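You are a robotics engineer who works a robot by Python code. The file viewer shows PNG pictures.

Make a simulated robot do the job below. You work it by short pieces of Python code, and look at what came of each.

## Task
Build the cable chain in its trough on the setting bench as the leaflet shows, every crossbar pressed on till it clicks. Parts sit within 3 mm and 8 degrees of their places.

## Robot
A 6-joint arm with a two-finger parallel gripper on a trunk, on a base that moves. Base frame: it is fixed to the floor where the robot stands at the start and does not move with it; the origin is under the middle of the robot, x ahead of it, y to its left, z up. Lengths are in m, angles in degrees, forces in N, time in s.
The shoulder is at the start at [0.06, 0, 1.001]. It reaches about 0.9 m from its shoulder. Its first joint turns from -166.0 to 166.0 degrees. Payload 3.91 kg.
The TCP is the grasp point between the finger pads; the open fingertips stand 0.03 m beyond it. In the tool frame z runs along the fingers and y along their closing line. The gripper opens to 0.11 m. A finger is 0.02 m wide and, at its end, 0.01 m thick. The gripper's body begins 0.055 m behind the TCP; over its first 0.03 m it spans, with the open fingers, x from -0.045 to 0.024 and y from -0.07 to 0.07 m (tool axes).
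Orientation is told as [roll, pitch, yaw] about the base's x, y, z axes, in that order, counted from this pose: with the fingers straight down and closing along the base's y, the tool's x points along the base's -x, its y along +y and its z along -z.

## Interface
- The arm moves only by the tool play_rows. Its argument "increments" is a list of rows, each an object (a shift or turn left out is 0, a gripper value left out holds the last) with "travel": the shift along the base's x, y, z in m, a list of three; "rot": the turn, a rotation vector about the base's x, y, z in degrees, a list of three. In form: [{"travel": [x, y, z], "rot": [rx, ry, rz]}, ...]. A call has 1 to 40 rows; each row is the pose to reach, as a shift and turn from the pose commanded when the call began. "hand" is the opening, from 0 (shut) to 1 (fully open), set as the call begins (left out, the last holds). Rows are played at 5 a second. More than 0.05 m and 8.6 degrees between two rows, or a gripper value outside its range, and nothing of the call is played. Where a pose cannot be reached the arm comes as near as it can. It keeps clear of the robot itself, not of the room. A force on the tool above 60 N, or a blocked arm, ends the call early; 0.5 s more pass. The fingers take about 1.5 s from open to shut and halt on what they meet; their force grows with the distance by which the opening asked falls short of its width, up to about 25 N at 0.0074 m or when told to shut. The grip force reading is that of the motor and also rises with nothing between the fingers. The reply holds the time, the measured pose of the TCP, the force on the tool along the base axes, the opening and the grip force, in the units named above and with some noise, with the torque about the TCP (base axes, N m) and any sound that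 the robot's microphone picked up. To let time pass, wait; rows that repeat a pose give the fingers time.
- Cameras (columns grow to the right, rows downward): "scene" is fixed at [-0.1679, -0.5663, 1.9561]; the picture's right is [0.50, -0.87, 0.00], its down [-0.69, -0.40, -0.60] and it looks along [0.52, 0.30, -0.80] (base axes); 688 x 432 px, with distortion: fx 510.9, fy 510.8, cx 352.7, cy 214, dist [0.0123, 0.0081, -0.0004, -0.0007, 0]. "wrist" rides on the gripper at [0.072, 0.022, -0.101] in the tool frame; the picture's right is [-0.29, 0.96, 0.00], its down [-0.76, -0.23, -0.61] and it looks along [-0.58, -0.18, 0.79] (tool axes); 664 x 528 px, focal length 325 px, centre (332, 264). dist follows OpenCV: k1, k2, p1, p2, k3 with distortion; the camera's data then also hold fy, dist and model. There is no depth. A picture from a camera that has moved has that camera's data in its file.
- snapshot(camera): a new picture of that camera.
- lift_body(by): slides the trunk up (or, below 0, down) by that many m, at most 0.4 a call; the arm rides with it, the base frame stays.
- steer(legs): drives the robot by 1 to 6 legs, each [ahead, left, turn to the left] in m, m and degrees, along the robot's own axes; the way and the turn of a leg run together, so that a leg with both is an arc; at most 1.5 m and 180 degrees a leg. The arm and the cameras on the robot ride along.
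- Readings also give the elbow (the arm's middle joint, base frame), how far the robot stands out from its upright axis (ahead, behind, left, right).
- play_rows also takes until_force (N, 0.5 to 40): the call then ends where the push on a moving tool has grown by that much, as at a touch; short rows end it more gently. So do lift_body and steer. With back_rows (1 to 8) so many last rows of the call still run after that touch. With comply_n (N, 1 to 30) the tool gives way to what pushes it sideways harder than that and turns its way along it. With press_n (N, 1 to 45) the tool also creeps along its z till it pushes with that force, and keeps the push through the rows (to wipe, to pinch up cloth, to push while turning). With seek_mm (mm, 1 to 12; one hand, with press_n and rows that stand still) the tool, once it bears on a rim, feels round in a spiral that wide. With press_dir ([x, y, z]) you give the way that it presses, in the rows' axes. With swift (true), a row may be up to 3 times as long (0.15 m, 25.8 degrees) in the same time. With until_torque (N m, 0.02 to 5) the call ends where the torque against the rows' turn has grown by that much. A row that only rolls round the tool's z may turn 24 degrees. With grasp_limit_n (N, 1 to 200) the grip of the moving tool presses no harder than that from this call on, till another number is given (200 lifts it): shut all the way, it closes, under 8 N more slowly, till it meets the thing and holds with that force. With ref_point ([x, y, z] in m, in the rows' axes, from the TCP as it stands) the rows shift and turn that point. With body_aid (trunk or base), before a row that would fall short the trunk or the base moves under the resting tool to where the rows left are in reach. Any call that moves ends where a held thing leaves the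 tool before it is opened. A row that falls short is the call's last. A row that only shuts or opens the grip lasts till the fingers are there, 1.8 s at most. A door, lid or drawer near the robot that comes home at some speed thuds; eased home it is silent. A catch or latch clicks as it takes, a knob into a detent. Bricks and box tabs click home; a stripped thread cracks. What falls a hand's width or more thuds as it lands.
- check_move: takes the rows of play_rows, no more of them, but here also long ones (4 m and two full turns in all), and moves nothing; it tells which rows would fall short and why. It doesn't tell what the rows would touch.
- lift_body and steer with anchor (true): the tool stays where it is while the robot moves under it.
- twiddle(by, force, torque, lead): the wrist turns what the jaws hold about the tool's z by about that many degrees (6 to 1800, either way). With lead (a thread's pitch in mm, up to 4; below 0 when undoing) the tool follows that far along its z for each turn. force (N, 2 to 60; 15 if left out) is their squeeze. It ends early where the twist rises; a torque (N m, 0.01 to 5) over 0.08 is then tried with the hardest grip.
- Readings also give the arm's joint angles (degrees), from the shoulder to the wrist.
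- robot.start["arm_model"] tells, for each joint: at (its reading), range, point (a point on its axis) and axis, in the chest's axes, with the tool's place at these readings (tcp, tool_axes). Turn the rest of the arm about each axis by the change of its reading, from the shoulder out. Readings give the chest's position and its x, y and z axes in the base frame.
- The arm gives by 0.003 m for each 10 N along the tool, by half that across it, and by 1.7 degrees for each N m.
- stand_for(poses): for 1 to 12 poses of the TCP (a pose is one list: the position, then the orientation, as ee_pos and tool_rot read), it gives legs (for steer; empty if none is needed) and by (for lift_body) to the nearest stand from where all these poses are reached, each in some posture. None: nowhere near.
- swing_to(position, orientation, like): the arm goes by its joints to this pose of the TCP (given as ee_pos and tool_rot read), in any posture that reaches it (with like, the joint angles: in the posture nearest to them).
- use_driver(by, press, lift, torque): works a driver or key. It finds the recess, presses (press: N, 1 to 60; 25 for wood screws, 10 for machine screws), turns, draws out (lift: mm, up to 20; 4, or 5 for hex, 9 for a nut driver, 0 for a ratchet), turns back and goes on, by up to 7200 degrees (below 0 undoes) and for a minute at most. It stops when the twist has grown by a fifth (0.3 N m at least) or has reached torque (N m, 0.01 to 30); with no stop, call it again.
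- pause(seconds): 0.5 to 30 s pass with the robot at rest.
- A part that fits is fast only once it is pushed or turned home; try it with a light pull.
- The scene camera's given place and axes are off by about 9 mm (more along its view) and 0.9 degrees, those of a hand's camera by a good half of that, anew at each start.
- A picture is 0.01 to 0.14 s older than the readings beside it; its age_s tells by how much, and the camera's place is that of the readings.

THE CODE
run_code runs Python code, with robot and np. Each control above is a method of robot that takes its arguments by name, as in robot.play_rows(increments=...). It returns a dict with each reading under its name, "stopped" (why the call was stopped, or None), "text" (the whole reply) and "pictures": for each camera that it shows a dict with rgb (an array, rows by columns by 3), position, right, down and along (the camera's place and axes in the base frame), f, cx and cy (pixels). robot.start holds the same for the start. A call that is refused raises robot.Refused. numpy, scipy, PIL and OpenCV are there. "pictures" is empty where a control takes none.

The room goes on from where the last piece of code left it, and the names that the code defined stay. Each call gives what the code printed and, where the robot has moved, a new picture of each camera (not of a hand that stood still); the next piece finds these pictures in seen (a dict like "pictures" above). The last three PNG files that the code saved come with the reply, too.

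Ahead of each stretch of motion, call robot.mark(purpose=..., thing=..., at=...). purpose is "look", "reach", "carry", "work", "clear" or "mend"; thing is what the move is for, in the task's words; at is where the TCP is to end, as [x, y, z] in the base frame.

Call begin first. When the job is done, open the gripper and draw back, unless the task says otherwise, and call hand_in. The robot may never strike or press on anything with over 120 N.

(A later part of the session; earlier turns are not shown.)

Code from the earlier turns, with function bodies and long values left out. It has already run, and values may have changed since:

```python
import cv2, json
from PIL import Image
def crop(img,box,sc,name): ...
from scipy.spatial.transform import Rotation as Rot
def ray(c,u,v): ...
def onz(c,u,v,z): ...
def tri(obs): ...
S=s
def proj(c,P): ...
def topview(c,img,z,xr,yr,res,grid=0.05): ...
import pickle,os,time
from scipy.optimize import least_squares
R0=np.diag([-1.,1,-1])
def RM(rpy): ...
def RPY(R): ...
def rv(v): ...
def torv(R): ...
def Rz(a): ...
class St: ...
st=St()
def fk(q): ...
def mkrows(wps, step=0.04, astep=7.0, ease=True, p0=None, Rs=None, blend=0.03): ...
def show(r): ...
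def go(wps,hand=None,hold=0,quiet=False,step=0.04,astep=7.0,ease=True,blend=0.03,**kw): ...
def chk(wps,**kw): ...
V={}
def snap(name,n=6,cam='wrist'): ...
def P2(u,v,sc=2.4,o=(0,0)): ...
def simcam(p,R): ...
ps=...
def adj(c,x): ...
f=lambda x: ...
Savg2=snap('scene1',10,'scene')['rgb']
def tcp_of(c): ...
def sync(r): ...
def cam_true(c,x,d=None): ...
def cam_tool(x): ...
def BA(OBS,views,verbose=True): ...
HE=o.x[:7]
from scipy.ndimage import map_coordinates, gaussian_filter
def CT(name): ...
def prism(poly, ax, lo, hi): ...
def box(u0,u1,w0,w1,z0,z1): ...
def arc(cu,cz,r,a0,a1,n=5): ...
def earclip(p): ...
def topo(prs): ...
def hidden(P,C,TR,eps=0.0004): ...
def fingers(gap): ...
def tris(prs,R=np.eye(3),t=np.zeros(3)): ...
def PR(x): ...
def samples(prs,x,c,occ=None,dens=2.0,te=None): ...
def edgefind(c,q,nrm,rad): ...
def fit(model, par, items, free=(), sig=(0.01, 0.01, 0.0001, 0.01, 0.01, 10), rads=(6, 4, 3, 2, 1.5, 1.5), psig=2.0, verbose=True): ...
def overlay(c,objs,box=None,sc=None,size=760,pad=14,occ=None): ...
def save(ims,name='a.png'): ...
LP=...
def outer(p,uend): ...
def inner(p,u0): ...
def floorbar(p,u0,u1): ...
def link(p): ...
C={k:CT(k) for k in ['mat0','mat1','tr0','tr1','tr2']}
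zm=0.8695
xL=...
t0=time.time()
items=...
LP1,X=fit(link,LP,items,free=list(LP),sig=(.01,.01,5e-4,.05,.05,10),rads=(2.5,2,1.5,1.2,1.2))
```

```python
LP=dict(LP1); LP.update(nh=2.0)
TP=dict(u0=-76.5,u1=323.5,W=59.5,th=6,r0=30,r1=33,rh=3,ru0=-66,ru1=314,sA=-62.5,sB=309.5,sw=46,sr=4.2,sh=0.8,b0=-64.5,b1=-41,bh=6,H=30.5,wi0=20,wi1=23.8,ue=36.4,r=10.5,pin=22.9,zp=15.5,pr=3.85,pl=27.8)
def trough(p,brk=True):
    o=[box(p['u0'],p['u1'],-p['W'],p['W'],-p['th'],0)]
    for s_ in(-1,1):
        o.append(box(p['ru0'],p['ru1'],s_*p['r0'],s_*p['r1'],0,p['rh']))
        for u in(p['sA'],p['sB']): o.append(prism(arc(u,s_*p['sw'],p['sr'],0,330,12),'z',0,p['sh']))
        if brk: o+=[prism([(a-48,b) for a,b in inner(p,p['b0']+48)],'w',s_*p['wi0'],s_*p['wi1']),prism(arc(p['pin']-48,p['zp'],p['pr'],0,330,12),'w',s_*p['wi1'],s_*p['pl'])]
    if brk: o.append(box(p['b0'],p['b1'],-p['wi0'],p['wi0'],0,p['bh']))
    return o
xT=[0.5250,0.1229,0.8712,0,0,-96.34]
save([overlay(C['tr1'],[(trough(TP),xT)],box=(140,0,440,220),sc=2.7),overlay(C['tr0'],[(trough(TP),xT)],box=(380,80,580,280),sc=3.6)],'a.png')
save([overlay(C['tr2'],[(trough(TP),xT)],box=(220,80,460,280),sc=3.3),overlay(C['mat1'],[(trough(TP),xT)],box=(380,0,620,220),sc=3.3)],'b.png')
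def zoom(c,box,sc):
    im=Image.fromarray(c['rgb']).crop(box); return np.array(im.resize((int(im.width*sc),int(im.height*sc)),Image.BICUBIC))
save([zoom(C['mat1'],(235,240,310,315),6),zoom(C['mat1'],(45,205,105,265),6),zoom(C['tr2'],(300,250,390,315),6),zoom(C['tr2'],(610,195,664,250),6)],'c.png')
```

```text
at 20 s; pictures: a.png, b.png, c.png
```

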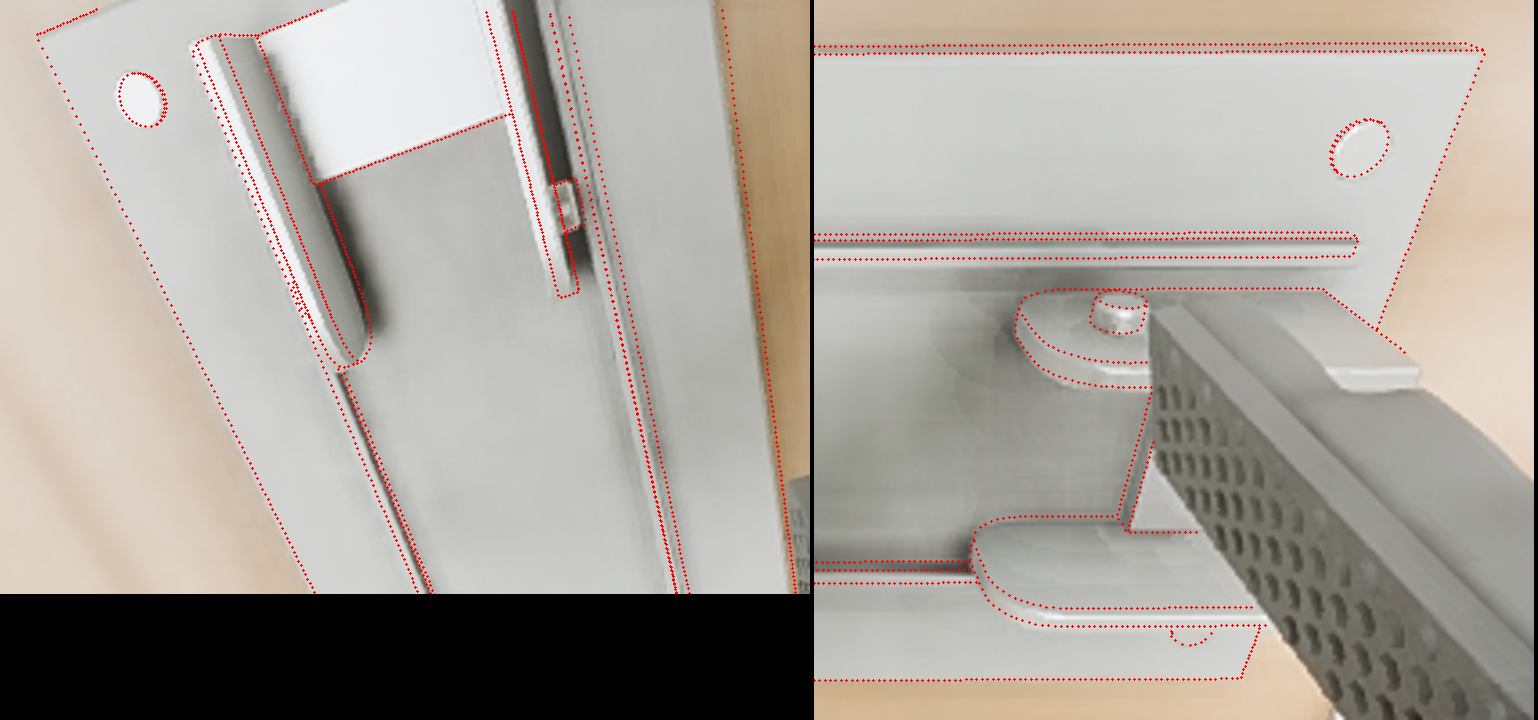

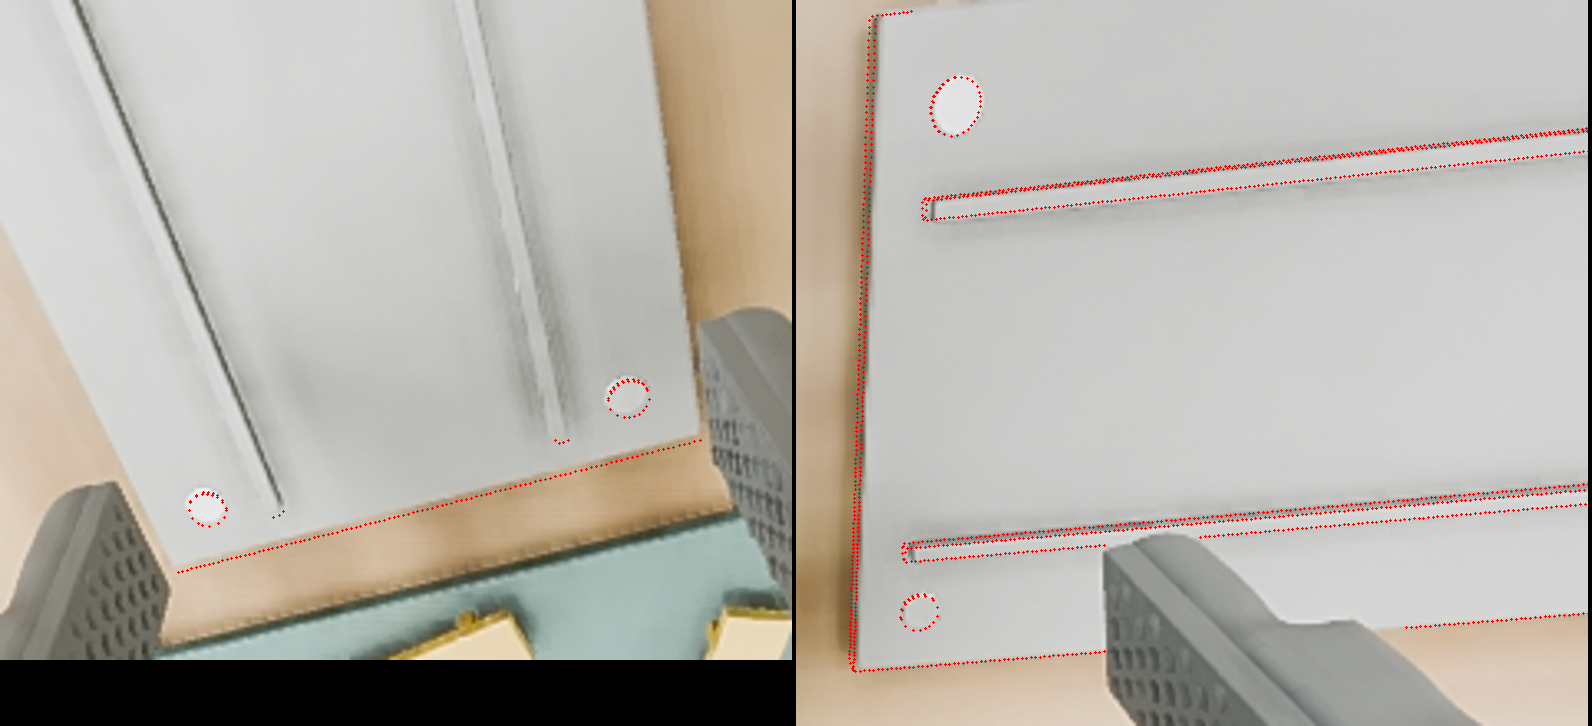

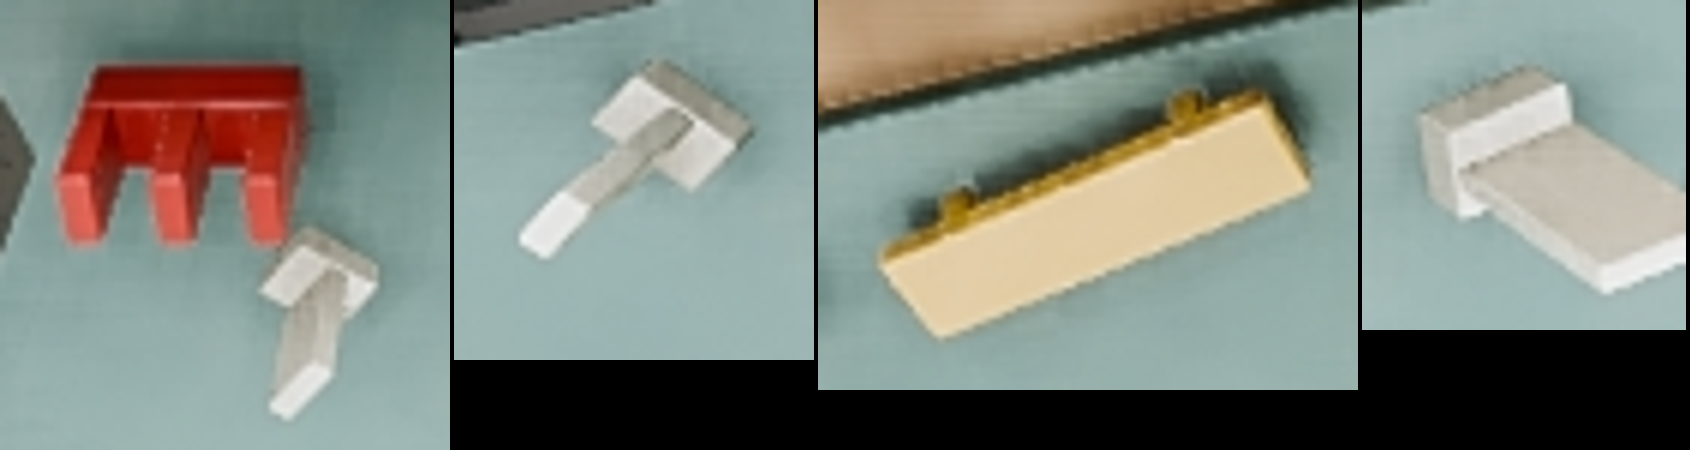

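```python
def samples(prs,x,c,occ=None,dens=2.0,te=None):
    T,E=te if te is not None else topo(prs); Vw=np.vstack(prs)@PR(x).T+x[:3]; C=c['position']; out=[]
    for a,b,p_,n_ in E:
        if p_>=0:
            nn=np.cross(Vw[b]-Vw[a],C-Vw[a])
            if (nn@(Vw[p_]-Vw[a]))*(nn@(Vw[n_]-Vw[a]))<0: continue
        mid=(Vw[a]+Vw[b])/2-C; D=np.linalg.norm(mid); L3=np.linalg.norm(Vw[a]-Vw[b])
        L=np.linalg.norm(np.cross(Vw[a]-Vw[b],mid/D))/D*c['f'] if L3<0.1 else L3/0.002*2
        if L<0.7: continue
        m=max(1,int(L/dens))
        for t in (np.arange(m)+0.5)/m: out.append((a,b,t))
    S_=np.array(out); a=S_[:,0].astype(int); b=S_[:,1].astype(int); t=S_[:,2:]
    P=Vw[a]*(1-t)+Vw[b]*t; q=proj(c,P); h,w=c['rgb'].shape[:2]
    ok=(q[:,0]>3)&(q[:,0]<w-4)&(q[:,1]>3)&(q[:,1]<h-4)&((P-C)@c['along']>0.02)
    TR=[Vw[T]]
    if occ is not None and len(occ): TR.append(occ)
    if 'tp' in c:
        ok&=q[:,1]<378-(q[:,0]-140)*(378-283)/(620-140)-4
        TR.append(tris(fingers(c['gap']),c['tR'],c['tp']))
    i=np.where(ok)[0]; ok[i[hidden(P[i],C,np.vstack(TR))]]=False
    d=proj(c,P+(Vw[b]-Vw[a])*1e-3)-q; d/=np.linalg.norm(d,axis=1)[:,None]+1e-12
    return a[ok],b[ok],t[ok],q[ok],np.c_[-d[ok,1],d[ok,0]]
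TP.update(r0=29.2,r1=32,u1=322.5,ru1=312)
items=[dict(x=xT,cams=[C[k]]) for k in ['tr0','tr1','tr2','mat1']]
TP1,X=fit(trough,TP,items,free=['u0','u1','W','th','r0','r1','rh','ru0','ru1','sA','sB','sw','sr','b0','b1','bh','H'],sig=(.001,.001,7e-4,.1,.1,.3),rads=(3,2,1.5,1.2))
TP=TP1; XT=X
DP=dict(bu=6,bw=7,bh=5,fu=6,fw=2,H=27)
def divider(p): return [box(-p['bu'],p['bu'],-p['bw'],p['bw'],0,p['bh']),box(-p['fu'],p['fu'],-p['fw'],p['fw'],p['bh'],p['H'])]
KP=dict(u=6,w=15,h=9,H=25,t0=2.5,t1=10)
def comb(p):
    w,h,H,a,b=p['w'],p['h'],p['H'],p['t0'],p['t1']
    return [prism([(-w,0),(w,0),(w,H),(b,H),(b,h),(a,h),(a,H),(-a,H),(-a,h),(-b,h),(-b,H),(-w,H)],'u',-p['u'],p['u'])]
BP=dict(u=8,w=28.3,z0=6,H=9,lu=6,l0=16,l1=19.5)
def bar(p): return [box(-p['u'],p['u'],-p['w'],p['w'],p['z0'],p['H'])]+[box(-p['lu'],p['lu'],s_*p['l0'],s_*p['l1'],0,p['z0']) for s_ in(-1,1)]
zm=0.8683
def yawof(c,a,b,z):
    A=onz(c,*a,z); B=onz(c,*b,z); return ((A+B)/2).round(4),np.degrees(np.arctan2(*(B-A)[1::-1])).round(1),np.linalg.norm(A-B).round(4)
print('comb',yawof(C['mat1'],P2(80,207,6,(235,240)),P2(265,207,6,(235,240)),zm+.025))
print('d',yawof(C['mat1'],P2(280,410,6,(235,240)),P2(320,368,6,(235,240)),zm+.028))
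print('d',yawof(C['mat1'],P2(533-454,248,6,(45,205)),P2(577-454,202,6,(45,205)),zm+.028))
print('d',yawof(C['tr2'],P2(666,768),P2(702,768),zm+.028))
print('d',yawof(C['tr2'],P2(1562,577),P2(1600,563),zm+.028))
print('d',yawof(C['mat0'],P2(1040,70),P2(1048,9),zm+.028))
print('bar',yawof(C['mat1'],P2(761,128),P2(830,358),zm+.01),yawof(C['mat1'],P2(636,485),P2(811,528),zm+.01))
```

```text
{'u0': -75.98, 'u1': 322.44, 'W': 59.29, 'th': 0.24, 'r0': 29.43, 'r1': 32.32, 'rh': 4.04, 'ru0': -63.39, 'ru1': 312.29, 'sA': -62.89, 'sB': 308.72, 'sw': 45.75, 'sr': 4.16, 'b0': -64.64, 'b1': -41.53, 'bh': 4.15, 'H': 31.58}
pose [524.8 122.6 872.4] [ -0.2   0.  -96.4] n 4761 cost 0.34
pose [523.7 122.8 871.2] [  0.1  -0.1 -96.4] n 4761 cost 0.34
pose [524.9 123.6 870.6] [  0.2  -0.2 -96.3] n 4761 cost 0.34
pose [524.6 122.4 872.4] [  0.    0.  -96.4] n 4761 cost 0.34
comb (array([ 0.5787, -0.3185,  0.8933]), np.float64(78.7), np.float64(0.025))
d (array([ 0.6121, -0.3102,  0.8963]), np.float64(130.9), np.float64(0.0106))
d (array([ 0.5178, -0.4545,  0.8963]), np.float64(115.9), np.float64(0.0113))
d (array([ 0.4193, -0.2373,  0.8963]), np.float64(-23.0), np.float64(0.0117))
d (array([ 0.6738, -0.2628,  0.8963]), np.float64(7.8), np.float64(0.0086))
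d (array([ 0.3217, -0.332 ,  0.8963]), np.float64(169.9), np.float64(0.0114))
bar (array([ 0.4699, -0.2395,  0.8783]), np.float64(6.6), np.float64(0.0565)) (array([ 0.537 , -0.2766,  0.8783]), np.float64(63.0), np.float64(0.056))
at 20 s; pictures: none, as the robot has not moved
```

```python
TP.update(th=6,H=30.9); xT=np.array([0.5245,0.1228,0.8715,0,0,-96.38])
sg=(.005,.005,5e-4,.05,.05,10)
DP['H']=28
itD=[dict(x=[0.6121,-0.3102,zm,0,0,131],cams=[C['mat1']]),dict(x=[0.5178,-0.4545,zm,0,0,116],cams=[C['mat1']]),dict(x=[0.4193,-0.2373,zm,0,0,-23],cams=[C['tr2']]),dict(x=[0.4193,-0.2373,zm,0,0,-23],cams=[C['mat0']]),dict(x=[0.675,-0.2628,zm,0,0,8],cams=[C['tr2']]),dict(x=[0.3217,-0.332,zm,0,0,170],cams=[C['mat0']])]
DP,XD=fit(divider,DP,itD,free=list(DP),sig=sg,rads=(3,3,2,1.5,1.2))
itK=[dict(x=[0.5787,-0.3185,zm,0,0,-11.3],cams=[C['mat1']])]
KP,XK=fit(comb,KP,itK,free=list(KP),sig=sg,rads=(3,3,2,1.5,1.2))
BP.update(z0=7,H=10)
itB=[dict(x=[0.4699,-0.2395,zm,0,0,96.6],cams=[C['mat1']]),dict(x=[0.4699,-0.2395,zm,0,0,96.6],cams=[C['tr2']]),dict(x=[0.537,-0.2766,zm,0,0,153],cams=[C['mat1']]),dict(x=[0.537,-0.2766,zm,0,0,153],cams=[C['mat0']]),dict(x=[0.537,-0.2766,zm,0,0,153],cams=[C['tr2']])]
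BP,XB=fit(bar,BP,itB,free=list(BP),sig=sg,rads=(3,3,2,1.5,1.2))
save([overlay(it['cams'][0],[(divider(DP),x)],size=260,pad=6) for it,x in zip(itD,XD)],'a.png')
save([overlay(it['cams'][0],[(bar(BP),x)],size=400,pad=6) for it,x in list(zip(itB,XB))[1:4]]+[overlay(C['mat1'],[(comb(KP),XK[0])],size=400,pad=6)],'b.png')
save([zoom(C['mat0'],(125,155,245,250),7),zoom(C['mat0'],(0,20,60,135),6)],'c.png')
```

```text
{'bu': 5.91, 'bw': 7.02, 'bh': 4.85, 'fu': 5.85, 'fw': 1.83, 'H': 26.64}
pose [ 613.4 -310.5  868.3] [ -0.   -0.  131.8] n 405 cost 0.43
pose [ 518.1 -455.7  868.3] [ -0.    0.  114.8] n 405 cost 0.43
pose [ 417.8 -238.6  868.2] [ -0.    0.  -23.2] n 405 cost 0.43
pose [ 418.7 -238.1  868.2] [  0.   -0.  -21.7] n 405 cost 0.43
pose [ 675.7 -264.4  868.3] [-0.   0.  10.3] n 405 cost 0.43
pose [ 321.8 -331.8  868.4] [ -0.    0.  168.4] n 405 cost 0.43
{'u': 5.77, 'w': 14.65, 'h': 8.27, 'H': 24.92, 't0': 2.09, 't1': 10.42}
pose [ 578.9 -318.6  868.3] [  0.   -0.  -11.2] n 148 cost 0.39
{'u': 7.96, 'w': 28.33, 'z0': 6.03, 'H': 9.55, 'lu': 7.05, 'l0': 15.13, 'l1': 19.56}
pose [ 469.8 -239.9  868. ] [-0.   0.  96.1] n 623 cost 0.22
pose [ 469.6 -239.8  868.5] [-0.   0.  96.1] n 623 cost 0.22
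pose [ 536.7 -276.6  868.6] [ -0.    0.  151.6] n 623 cost 0.22
pose [ 537.6 -275.3  868.3] [ -0.   -0.  151.6] n 623 cost 0.22
pose [ 536.8 -276.9  868.1] [ -0.   -0.  151.8] n 623 cost 0.22
at 20 s; pictures: a.png, b.png, c.png
```

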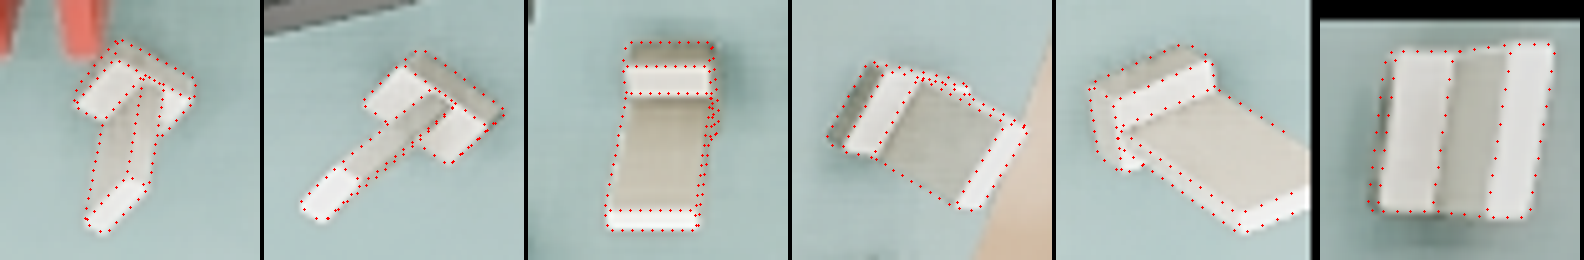

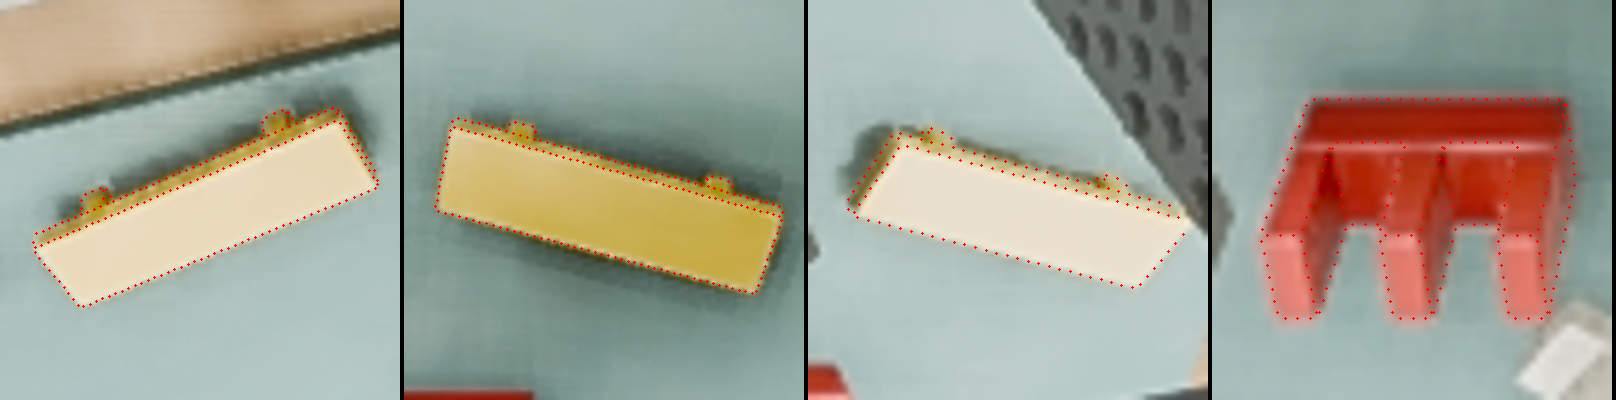

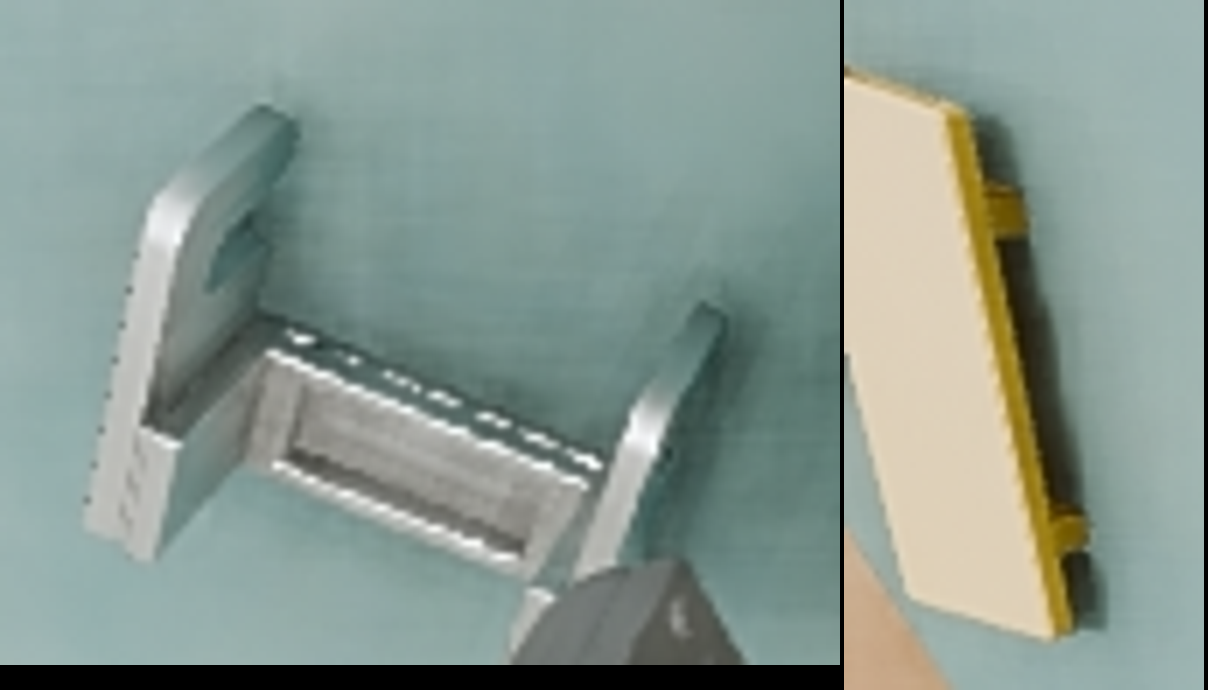

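```python
EP=dict(LP); EP.update(pw=15.7,uo=9.4)
def endb(p):
    o=floorbar(p,-p['uf'],p['uf'])
    for s_ in(-1,1): o+=[box(p['ui'],p['uf'],s_*p['wi0'],s_*p['wo0'],0,p['H']),prism(outer(p,p['uo']),'w',s_*p['wo0'],s_*p['wo1'])]
    return o
def W(x,uwz): return PR(x)@(np.array(uwz)/1000)+np.array(x[:3])
PT={'La':[0.3466,-0.4210,zm,0,0,-8.8],'Lb':[0.3430,-0.2722,zm,0,0,-7.5],'Lc':[0.4649,-0.4548,zm,0,0,-89.3],'Ld':[0.5081,-0.3603,zm,0,0,-143.3],
 'D1':[0.6134,-0.3105,zm,0,0,131.8],'D2':[0.5181,-0.4557,zm,0,0,114.8],'D3':[0.4183,-0.2384,zm,0,0,-22.5],'D4':[0.6757,-0.2644,zm,0,0,10.3],'D5':[0.3218,-0.3318,zm,0,0,168.4],
 'K':[0.5789,-0.3186,zm,0,0,-11.2],'B1':[0.4697,-0.2399,zm,0,0,96.1],'B2':[0.5368,-0.2766,zm,0,0,151.6]}
MOD={'L':(link,LP),'D':(divider,DP),'K':(comb,KP),'B':(bar,BP),'E':(endb,EP)}
def mod(k): f,p=MOD[k[0]]; return f(p)
pw=[W(xT,(-62.9,-45.75,0.8)),W(xT,(-76,-59.3,0)),W(xT,(-76,59.3,0)),W(xT,(308.7,-45.75,0.8)),W(xT,(308.7,45.75,0.8)),W(xT,(322.4,-59.3,0)),W(xT,(322.4,59.3,0)),onz(C['tr0'],*P2(150,937),zm),onz(C['mat0'],*P2(420,27),zm+.001),W(PT['La'],(0,0,6)),W(PT['Lc'],(0,0,6)),W(PT['B1'],(0,0,9.5)),W(PT['B2'],(0,0,9.5)),onz(C['tr2'],*P2(369,737),zm)]
ps=ps[:10]+[P2(677,546,5,(310,180)),P2(287,363,5,(310,180)),P2(410,297,5,(310,180)),P2(59,603,5,(310,180))]
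f=lambda x: np.r_[(proj(adj(S,x),pw)-np.array(ps)).ravel()/0.5,x[:3]/np.array([.009,.009,.015]),x[3:]/0.9]
o=least_squares(f,np.zeros(6),loss='soft_l1'); print(o.x,o.fun.round(1)); S1=adj(S,o.x); S1['rgb']=Savg2; S1.pop('g',None)
def sp(u,v,z): return onz(S1,*P2(u,v,5,(310,180)),zm+z)
for k,(u,v,z,yw) in dict(Le=(715,308,.006,-143),Lf=(950,348,.006,100),E=(823,704,.006,60),D6=(114,560,.005,0),B3=(684,165,.0095,0),B4=(1162,434,.0095,-8),B5=(1093,551,.0095,22),B6=(853,999,.0095,60)).items():
    p=sp(u,v,z); PT[k]=[p[0],p[1],zm,0,0,yw]
for k in ['Le','Lf','E','B3','B4','B5','B6']:
    cams=[S1]+{'Le':[C['mat1']],'Lf':[C['mat1']],'E':[C['mat0']],'B6':[C['mat0']],'B3':[C['mat1']]}.get(k,[])
    print(k,end=' '); _,X=fit(*MOD[k[0]],[dict(x=PT[k],cams=cams)],rads=(4,3,2,1.5,1.2)); PT[k]=X[0]
save([overlay(S1,[(mod(k),x) for k,x in PT.items()],box=(315,185,570,410),sc=5)],'a.png')
```

```text
[ 0.00172081 -0.01629416  0.00681104  1.50909945 -0.42380497 -0.24728264] [-0.7 -0.1 -0.3 -0.1 -0.6  0.2  0.8 -0.7  0.4  1.5  0.5  0.6  1.3 -0.1 -4.2 -3.4 -0.9 -1.2  0.3  0.5 -0.5  3.6  0.8  0.3  1.3  0.3 -0.5 -3.   0.2 -1.8  0.5  1.7 -0.5 -0.3]
Le pose [ 607.7 -415.6  868.4] [  -0.    -0.  -134.1] n 277 cost 0.88
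Lf pose [ 642.2 -529.5  868.4] [ -0.    0.  100.9] n 528 cost 0.91
E pose [ 426.1 -544.1  868.3] [ 0.  -0.  66.7] n 559 cost 0.96
B3 pose [ 684.  -365.1  868.3] [ 0.  -0.  -0.7] n 124 cost 0.72
B4 pose [ 643.2 -636.3  868.3] [ -0.   -0.  -10.5] n 45 cost 0.43
B5 pose [ 562.1 -627.   868.3] [ 0.   0.  22.5] n 45 cost 0.57
B6 pose [ 300.6 -606.8  868.4] [ 0.  -0.  59.9] n 129 cost 0.38
at 20 s; pictures: a.png
```

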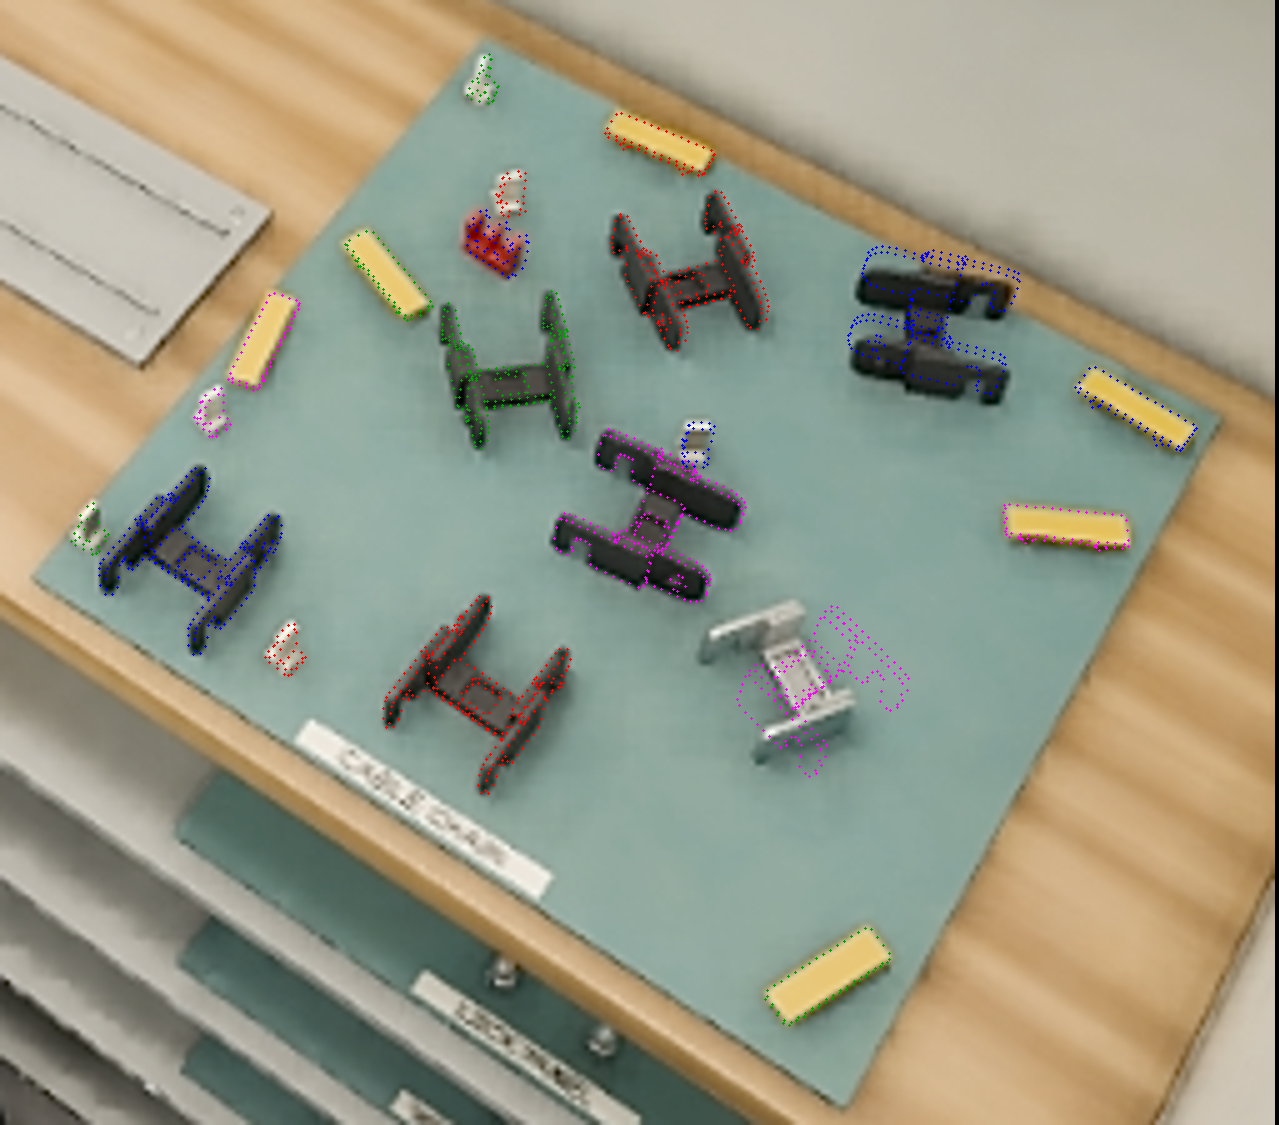

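```python
PT['Lf']=[0.6315,-0.5306,zm,0,0,104]; p=onz(C['mat0'],*P2(410,455,7,(125,155)),zm+.006); PT['E']=[p[0],p[1],zm,0,0,-42]
for k,cams in [('Lf',[C['mat1']]),('E',[C['mat0']])]:
    _,X=fit(*MOD[k[0]],[dict(x=PT[k],cams=cams)],rads=(5,4,3,2,1.5,1.2)); PT[k]=X[0]
# refine scene camera on edges of well known parts
known=['La','Lb','Lc','Ld','Lf','B1','B2','K','E']
for rad in (2.5,2,1.5,1.2):
    D=[]
    for prs,x in [(mod(k),np.array(PT[k],float)) for k in known]+[(trough(TP),xT)]:
        a,b,t,q,nr=samples(prs,x,S1); d,w=edgefind(S1,q,nr,rad); Vm=np.vstack(prs)@PR(x).T+x[:3]
        D.append((Vm[a]*(1-t)+Vm[b]*t,q+nr*d[:,None],nr,w))
    Pp,q,nr,w=[np.concatenate([d[i] for d in D]) for i in range(4)]
    o=least_squares(lambda x:np.r_[np.sqrt(w)*((proj(adj(S,x),Pp)-q)*nr).sum(1)/0.5,x[:3]/0.009,x[3:]/0.9],o.x,loss='cauchy',x_scale='jac')
    S1=adj(S,o.x); S1['rgb']=Savg2
print(o.x)
for k in ['Le','B3','B4','B5','B6']:
    print(k,end=' '); _,X=fit(*MOD[k[0]],[dict(x=PT[k],cams=[S1])],rads=(3,2,1.5,1.2)); PT[k]=X[0]
best=[]
for yw in (-45,0,45,90):
    _,X=fit(divider,DP,[dict(x=list(PT['D6'][:5])+[yw],cams=[S1])],rads=(2,1.5,1.2),sig=(.003,.003,1e-4,.01,.01,25)); best.append(X[0])
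save([overlay(S1,[(divider(DP),x)],size=220,pad=5) for x in best]+[overlay(C['mat0'],[(divider(DP),best[1])],box=(580,-30,664,40),sc=4),overlay(C['tr2'],[(divider(DP),best[1])],box=(160,290,210,340),sc=5)],'b.png')
save([overlay(C['mat0'],[(endb(EP),PT['E'])],size=600),overlay(C['mat1'],[(link(LP),PT['Lf'])],size=600)],'a.png')
```

```text
pose [ 634.8 -535.1  868.3] [ -0.   -0.  106.6] n 330 cost 0.45
pose [ 426.  -546.7  868.2] [  0.   -0.  -39.9] n 377 cost 0.58
[-0.00316345 -0.00175534  0.01314139  0.79288822 -0.5298333  -0.49946396]
Le pose [ 607.9 -415.6  868.4] [  -0.    -0.  -134.8] n 201 cost 0.57
B3 pose [ 687.2 -365.7  868.3] [ 0.  -0.  -0.8] n 47 cost 0.49
B4 pose [ 646.4 -639.6  868.3] [ -0.   -0.  -10.3] n 47 cost 0.42
B5 pose [ 564.5 -629.8  868.3] [ 0.   0.  22.6] n 45 cost 0.55
B6 pose [ 301.1 -608.   868.4] [ 0.  -0.  59.7] n 44 cost 0.19
pose [ 331.4 -217.4  868.3] [  0.   -0.  -49.9] n 27 cost 0.65
pose [ 332.8 -218.5  868.3] [ 0.  -0.  -3.8] n 28 cost 0.6
pose [ 333.3 -216.8  868.3] [ 0.  -0.  34.7] n 30 cost 0.6
pose [ 333.1 -219.1  868.3] [ 0.  -0.  94.1] n 28 cost 0.73
at 20 s; pictures: b.png, a.png
```

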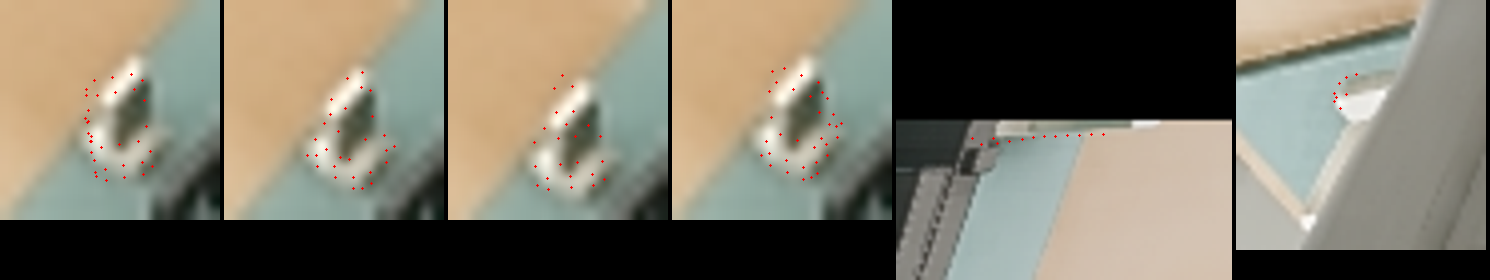

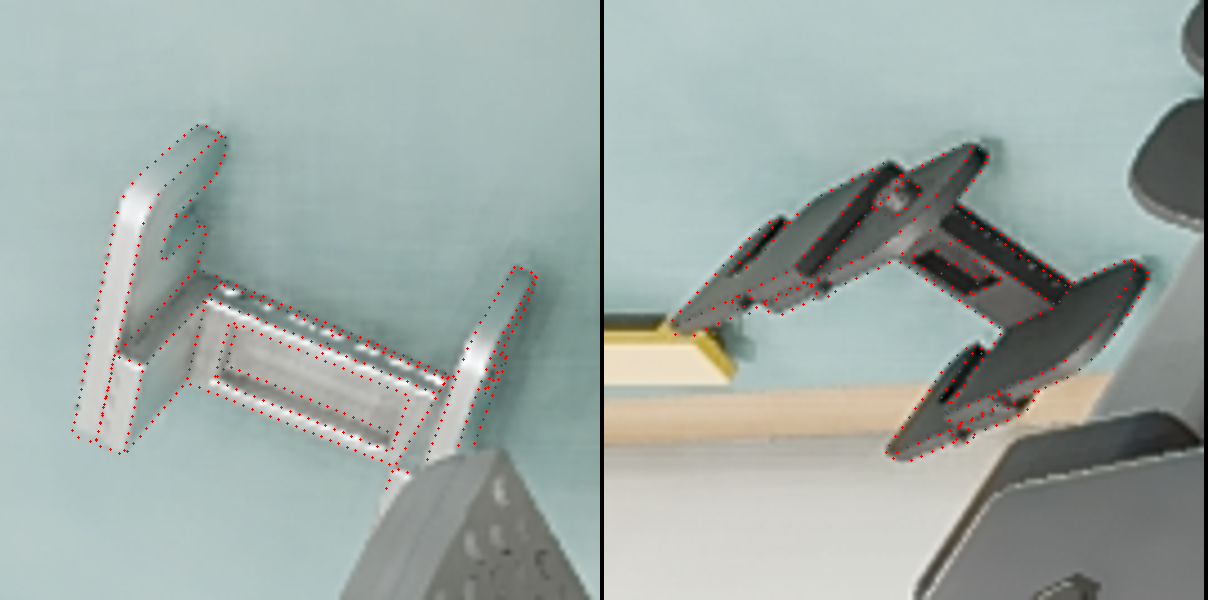

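```python
PT['D6']=[0.3315,-0.2180,zm,0,0,-5]
C['lf0']=CT('lf0')
save([zoom(C['lf0'],(0,400,100,528),6),zoom(S1,(280,5,360,75),10)],'a.png')
Image.fromarray(topview(S1,Savg2,0.866,(0.55,0.85),(-0.8,0.3),0.0007,0.05)).save('b.png')
for nm,uvs in [('tr0',[(5,401),(60,399)]),('mat1',[(10,378),(60,375)]),('lf0',[(5,178),(70,176)])]:
    for uv in uvs: print(nm,onz(C[nm],*uv,0.866).round(3))
```

```text
tr0 [ 0.731 -0.325  0.866]
tr0 [ 0.734 -0.26   0.866]
mat1 [ 0.696 -0.692  0.866]
mat1 [ 0.702 -0.626  0.866]
lf0 [ 0.771 -0.025  0.866]
lf0 [0.776 0.063 0.866]
at 20 s; pictures: a.png, b.png
```

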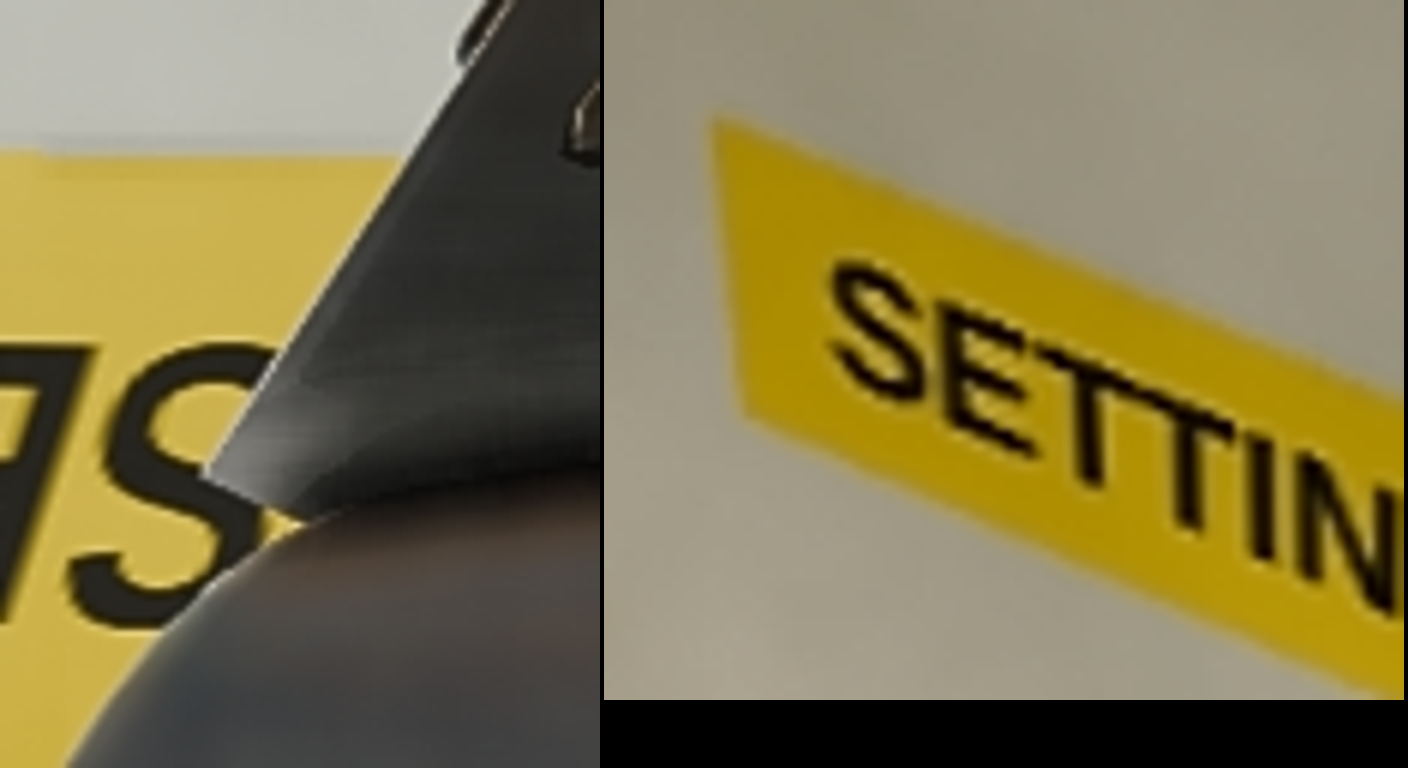

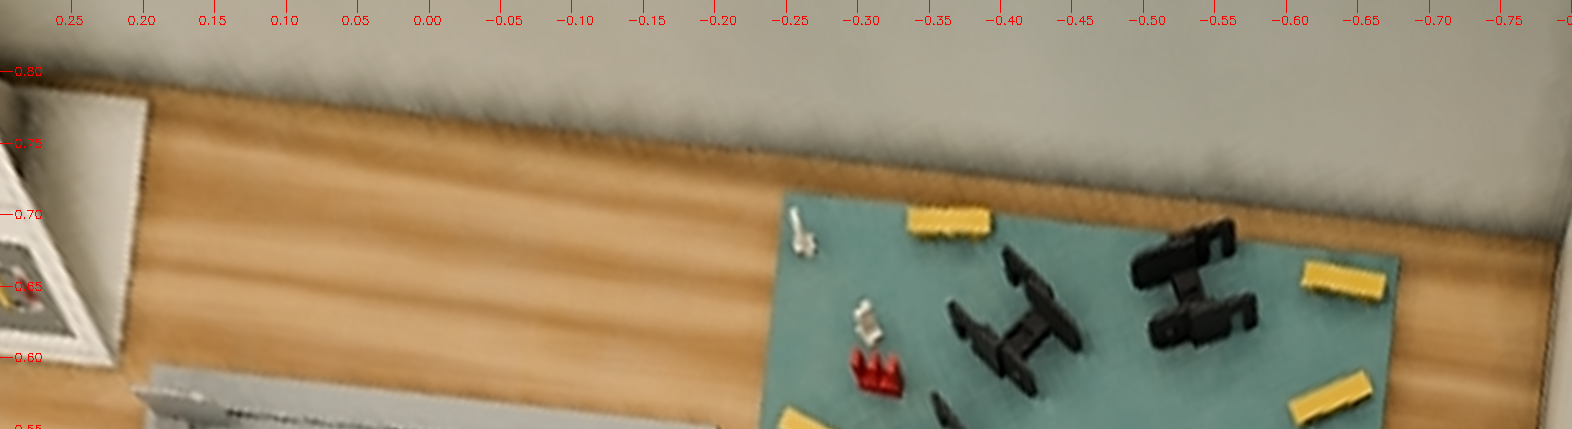

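```python
print(tri([(C['lf0'],*P2(98,344,6,(0,400))),(S1,*P2(947-604,422,10,(280,5)))]))
print(tri([(C['lf0'],*P2(70,575,6,(0,400))),(S1,*P2(925-604,315,10,(280,5)))]))
# back edge of the bench: x at y
ub=np.array([np.cos(np.radians(-6.38)),np.sin(np.radians(-6.38)),0])
for p in [(0.731,-0.325),(0.696,-0.692),(0.771,-0.025),(0.79,0.2),(0.683,-0.78)]: print(np.array(p)@ub[:2])
for k in ['Lf','B3','B4','D4']: print(k,np.array(PT[k][:3])@ub)
print(tri([(C['lf0'],*P2(98,344,6,(0,400))),(S1,*P2(947-604,422,10,(280,5)))])[0]@ub)
```

```text
(array([0.79198039, 0.09777445, 1.17922051]), [np.float64(0.0015883422955422287), np.float64(0.0015883422955418403)])
(array([0.79346577, 0.10342983, 1.20911186]), [np.float64(0.002545179385597997), np.float64(0.0025451793855980126)])
0.7625874092245641
0.7685859591601947
0.7690030694755607
0.7628829402090584
0.7654452102463252
Lf 0.6903515067234446
B3 0.7235747097980421
B4 0.7134571863247924
D4 0.7008958996005344
0.7762105708348306
at 20 s; pictures: none, as the robot has not moved
```

```python
def look(name,n=3):
    c=snap(name,n); c['gap']=st.last['finger_gap']; c=CT(name); C[name]=c
    print('seen tcp',(c['tp']*1000).round(1),RPY(c['tR']).round(2),'err to cmd',((c['tp']-st.p)*1000).round(1),torv(c['tR']@st.R.T).round(2))
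    st.p=c['tp'].copy(); st.R=c['tR'].copy(); return c
def occ_of(keys): 
    return np.vstack([tris(mod(k),PR(PT[k]),np.array(PT[k][:3])) for k in keys]) if keys else None
def near(k,d=0.11): return [j for j in PT if j!=k and np.linalg.norm(np.array(PT[j][:2])-np.array(PT[k][:2]))<d]
def locate(k,c,rads=(5,3,2,1.5,1.2),sig=(.004,.004,1e-3,.2,.2,5)):
    print(k,'was',(np.array(PT[k][:3])*1000).round(1),round(PT[k][5],1))
    _,X=fit(*MOD[k[0]],[dict(x=PT[k],cams=[c],occ=occ_of(near(k)))],rads=rads,sig=sig); PT[k]=X[0]; return X[0]
x=PT['Lc']; g=W(x,(-2,0,42))
robot.mark(purpose='reach',thing='first link',at=g.round(3).tolist())
r=go([(g+[0,0.04,0.06],(0,0,x[5])),(g+[0,0,0.036],(0,0,x[5]))],hand=0.6)
c=look('h1'); x=locate('Lc',c)
save([overlay(c,[(link(LP),x),(mod('D2'),PT['D2'])],size=800)])
```

```text
t 22.7 pos [0.4668, -0.4539, 0.9477] rot [0.0, -0.1, -89.2] F [0.9, -0.7, 0.2] M [0.0, 0.01, -0.01] gap 0.0658 grip 0.1 stop None q [25.2, 44.1, 0.0, 83.2, 0.0, 52.6, 63.8]
   >> joints allow a turn about the tool's z of: [100.0, -230.0]
seen tcp [ 467.5 -453.5  947.4] [  0.14   0.01 -89.33] err to cmd [ 2.6 -0.7  1.1] [ 0.01 -0.14 -0.03]
Lc was [ 464.9 -454.8  868.3] -89.3
pose [ 465.4 -455.2  868.2] [  0.4   0.1 -89.1] n 881 cost 0.73
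at 23 s; pictures: scene, wrist, a.png
```

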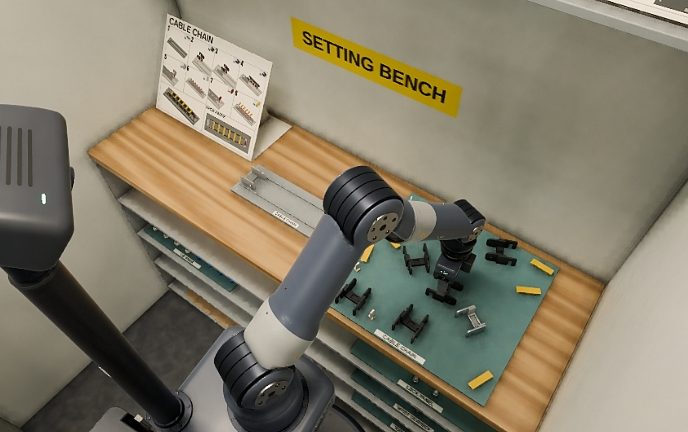

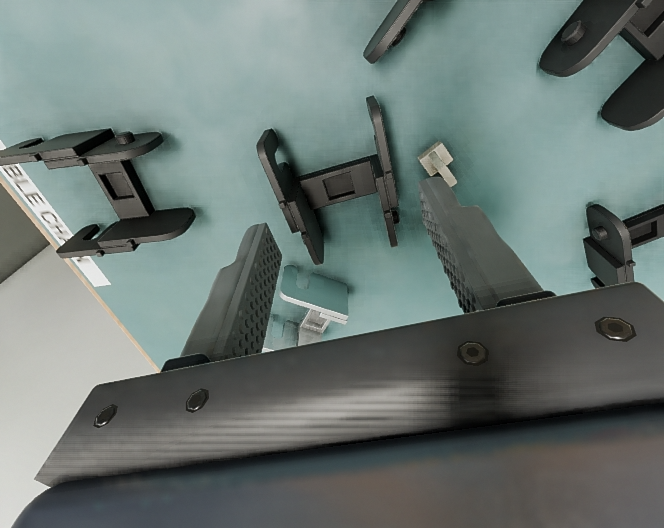

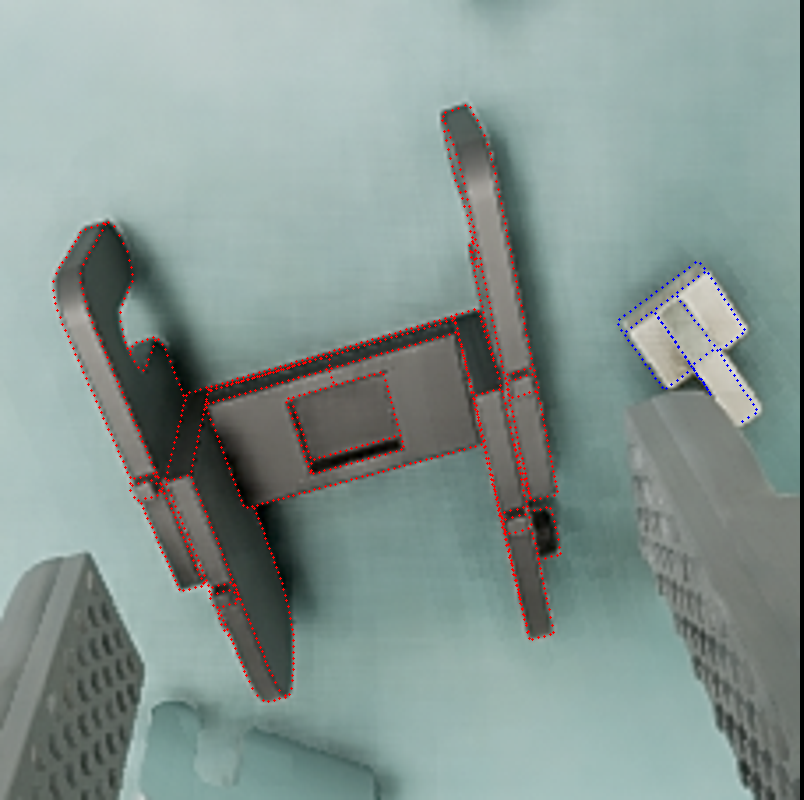

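```python
items=[dict(x=PT['Lc'],cams=[C['h1']]),dict(x=PT['La'],cams=[C['h1']]),dict(x=PT['Ld'],cams=[C['mat1']]),dict(x=PT['La'],cams=[C['mat0']]),dict(x=PT['Lb'],cams=[C['mat0']]),dict(x=PT['Ld'],cams=[C['h1']])]
_,X=fit(link,LP,items,sig=(.01,.01,7e-4,.1,.1,10),rads=(3,2))
for it,x_ in zip(items,X): it['x']=x_
LP1,X=fit(link,LP,items,free=list(LP),sig=(.01,.01,7e-4,.1,.1,10),rads=(2,1.5,1.2,1.2),psig=0.5)
LP.update(LP1); x=X[0]; PT['Lc']=x; x[2]=zm
g=W(x,(-2,0,42)); 
r=go([(g,(0,0,x[5]))],step=0.02)
r=go([(st.p,st.R)],hand=0.0)
c=look('g1')
_,X=fit(link,LP,[dict(x=x,cams=[c])],rads=(4,3,2,1.5,1.2),sig=(.004,.004,2e-3,1,1,3))
def inhand(c,x): return c['tR'].T@(np.array(x[:3])-c['tp']), c['tR'].T@PR(x)
t_,R_=inhand(c,X[0]); print((t_*1000).round(2),torv(R_@R0.T).round(2))
save([overlay(c,[(link(LP),X[0])],size=800)])
```

```text
pose [ 465.3 -455.3  867.9] [  0.5   0.  -89.1] n 3166 cost 0.52
pose [ 347.  -421.8  867.5] [-0.  -0.1 -8.9] n 3166 cost 0.52
pose [ 508.  -360.5  868.5] [  -0.     0.1 -143.3] n 3166 cost 0.52
pose [ 346.6 -420.9  868.5] [ 0.1 -0.1 -8.8] n 3166 cost 0.52
pose [ 343.  -272.2  868.6] [-0.1 -0.1 -7.6] n 3166 cost 0.52
pose [ 508.5 -360.9  868.1] [  -0.     0.  -143.6] n 3166 cost 0.52
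{'H': 31.08, 'wi0': 20.04, 'wi1': 23.73, 'wo0': 24.42, 'wo1': 28.09, 'ue': 36.48, 'us': -38.54, 'r': 10.6, 'rs': 5.24, 'ui': -9.34, 'uo': 7.95, 'uf': 9.3, 'hf': 7.15, 'pu': 6.66, 'pw': 7.77, 'pz': -0.04, 'pin': 22.77, 'pr': 3.66, 'pl': 27.69, 'zp': 15.31, 'sl': -24.78, 'sr': 4.67, 'ch': 2.31, 'nb': 9.87, 'nh': 2.72}
pose [ 465.4 -455.3  868. ] [  0.5  -0.1 -89.1] n 3171 cost 0.46
pose [ 347.1 -421.7  867.4] [ 0.  -0.2 -8.8] n 3171 cost 0.46
pose [ 508.  -360.5  868.3] [  -0.     0.2 -143.3] n 3171 cost 0.46
pose [ 346.7 -420.8  868.7] [ 0.2 -0.1 -8.8] n 3171 cost 0.46
pose [ 343.  -272.3  868.6] [-0.2 -0.1 -7.5] n 3171 cost 0.46
pose [ 508.5 -360.8  868.2] [  -0.     0.  -143.6] n 3171 cost 0.46
t 23.9 pos [0.4645, -0.4533, 0.9094] rot [0.0, 0.0, -89.2] F [0.0, 0.3, 0.3] M [-0.01, -0.01, 0.02] gap 0.0658 grip 0.1 stop None q [25.3, 47.8, 0.0, 84.6, 0.0, 47.5, 63.8]
   >> joints allow a turn about the tool's z of: [110.0, -230.0]
t 25.0 pos [0.4638, -0.4519, 0.9098] rot [-0.1, -0.1, -89.2] F [0.2, -0.5, 0.7] M [-0.02, 0.01, -0.01] gap 0.0563 grip 24.7 stop None q [25.2, 48.0, 0.0, 84.4, -0.1, 47.6, 63.9]
   >> mean force: [0.04, 0.03, 0.11]
   >> joints allow a turn about the tool's z of: [110.0, -230.0]
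seen tcp [ 464.2 -453.3  910. ] [ -0.05   0.   -89.24] err to cmd [-0.8 -0.1 -0.3] [-0.    0.05 -0.15]
pose [ 464.2 -456.   868.2] [  0.2  -0.1 -89. ] n 1077 cost 0.52
[-2.72  0.05 41.81] [-0.2  -0.12 -0.24]
at 25 s; pictures: scene, wrist, a.png
```

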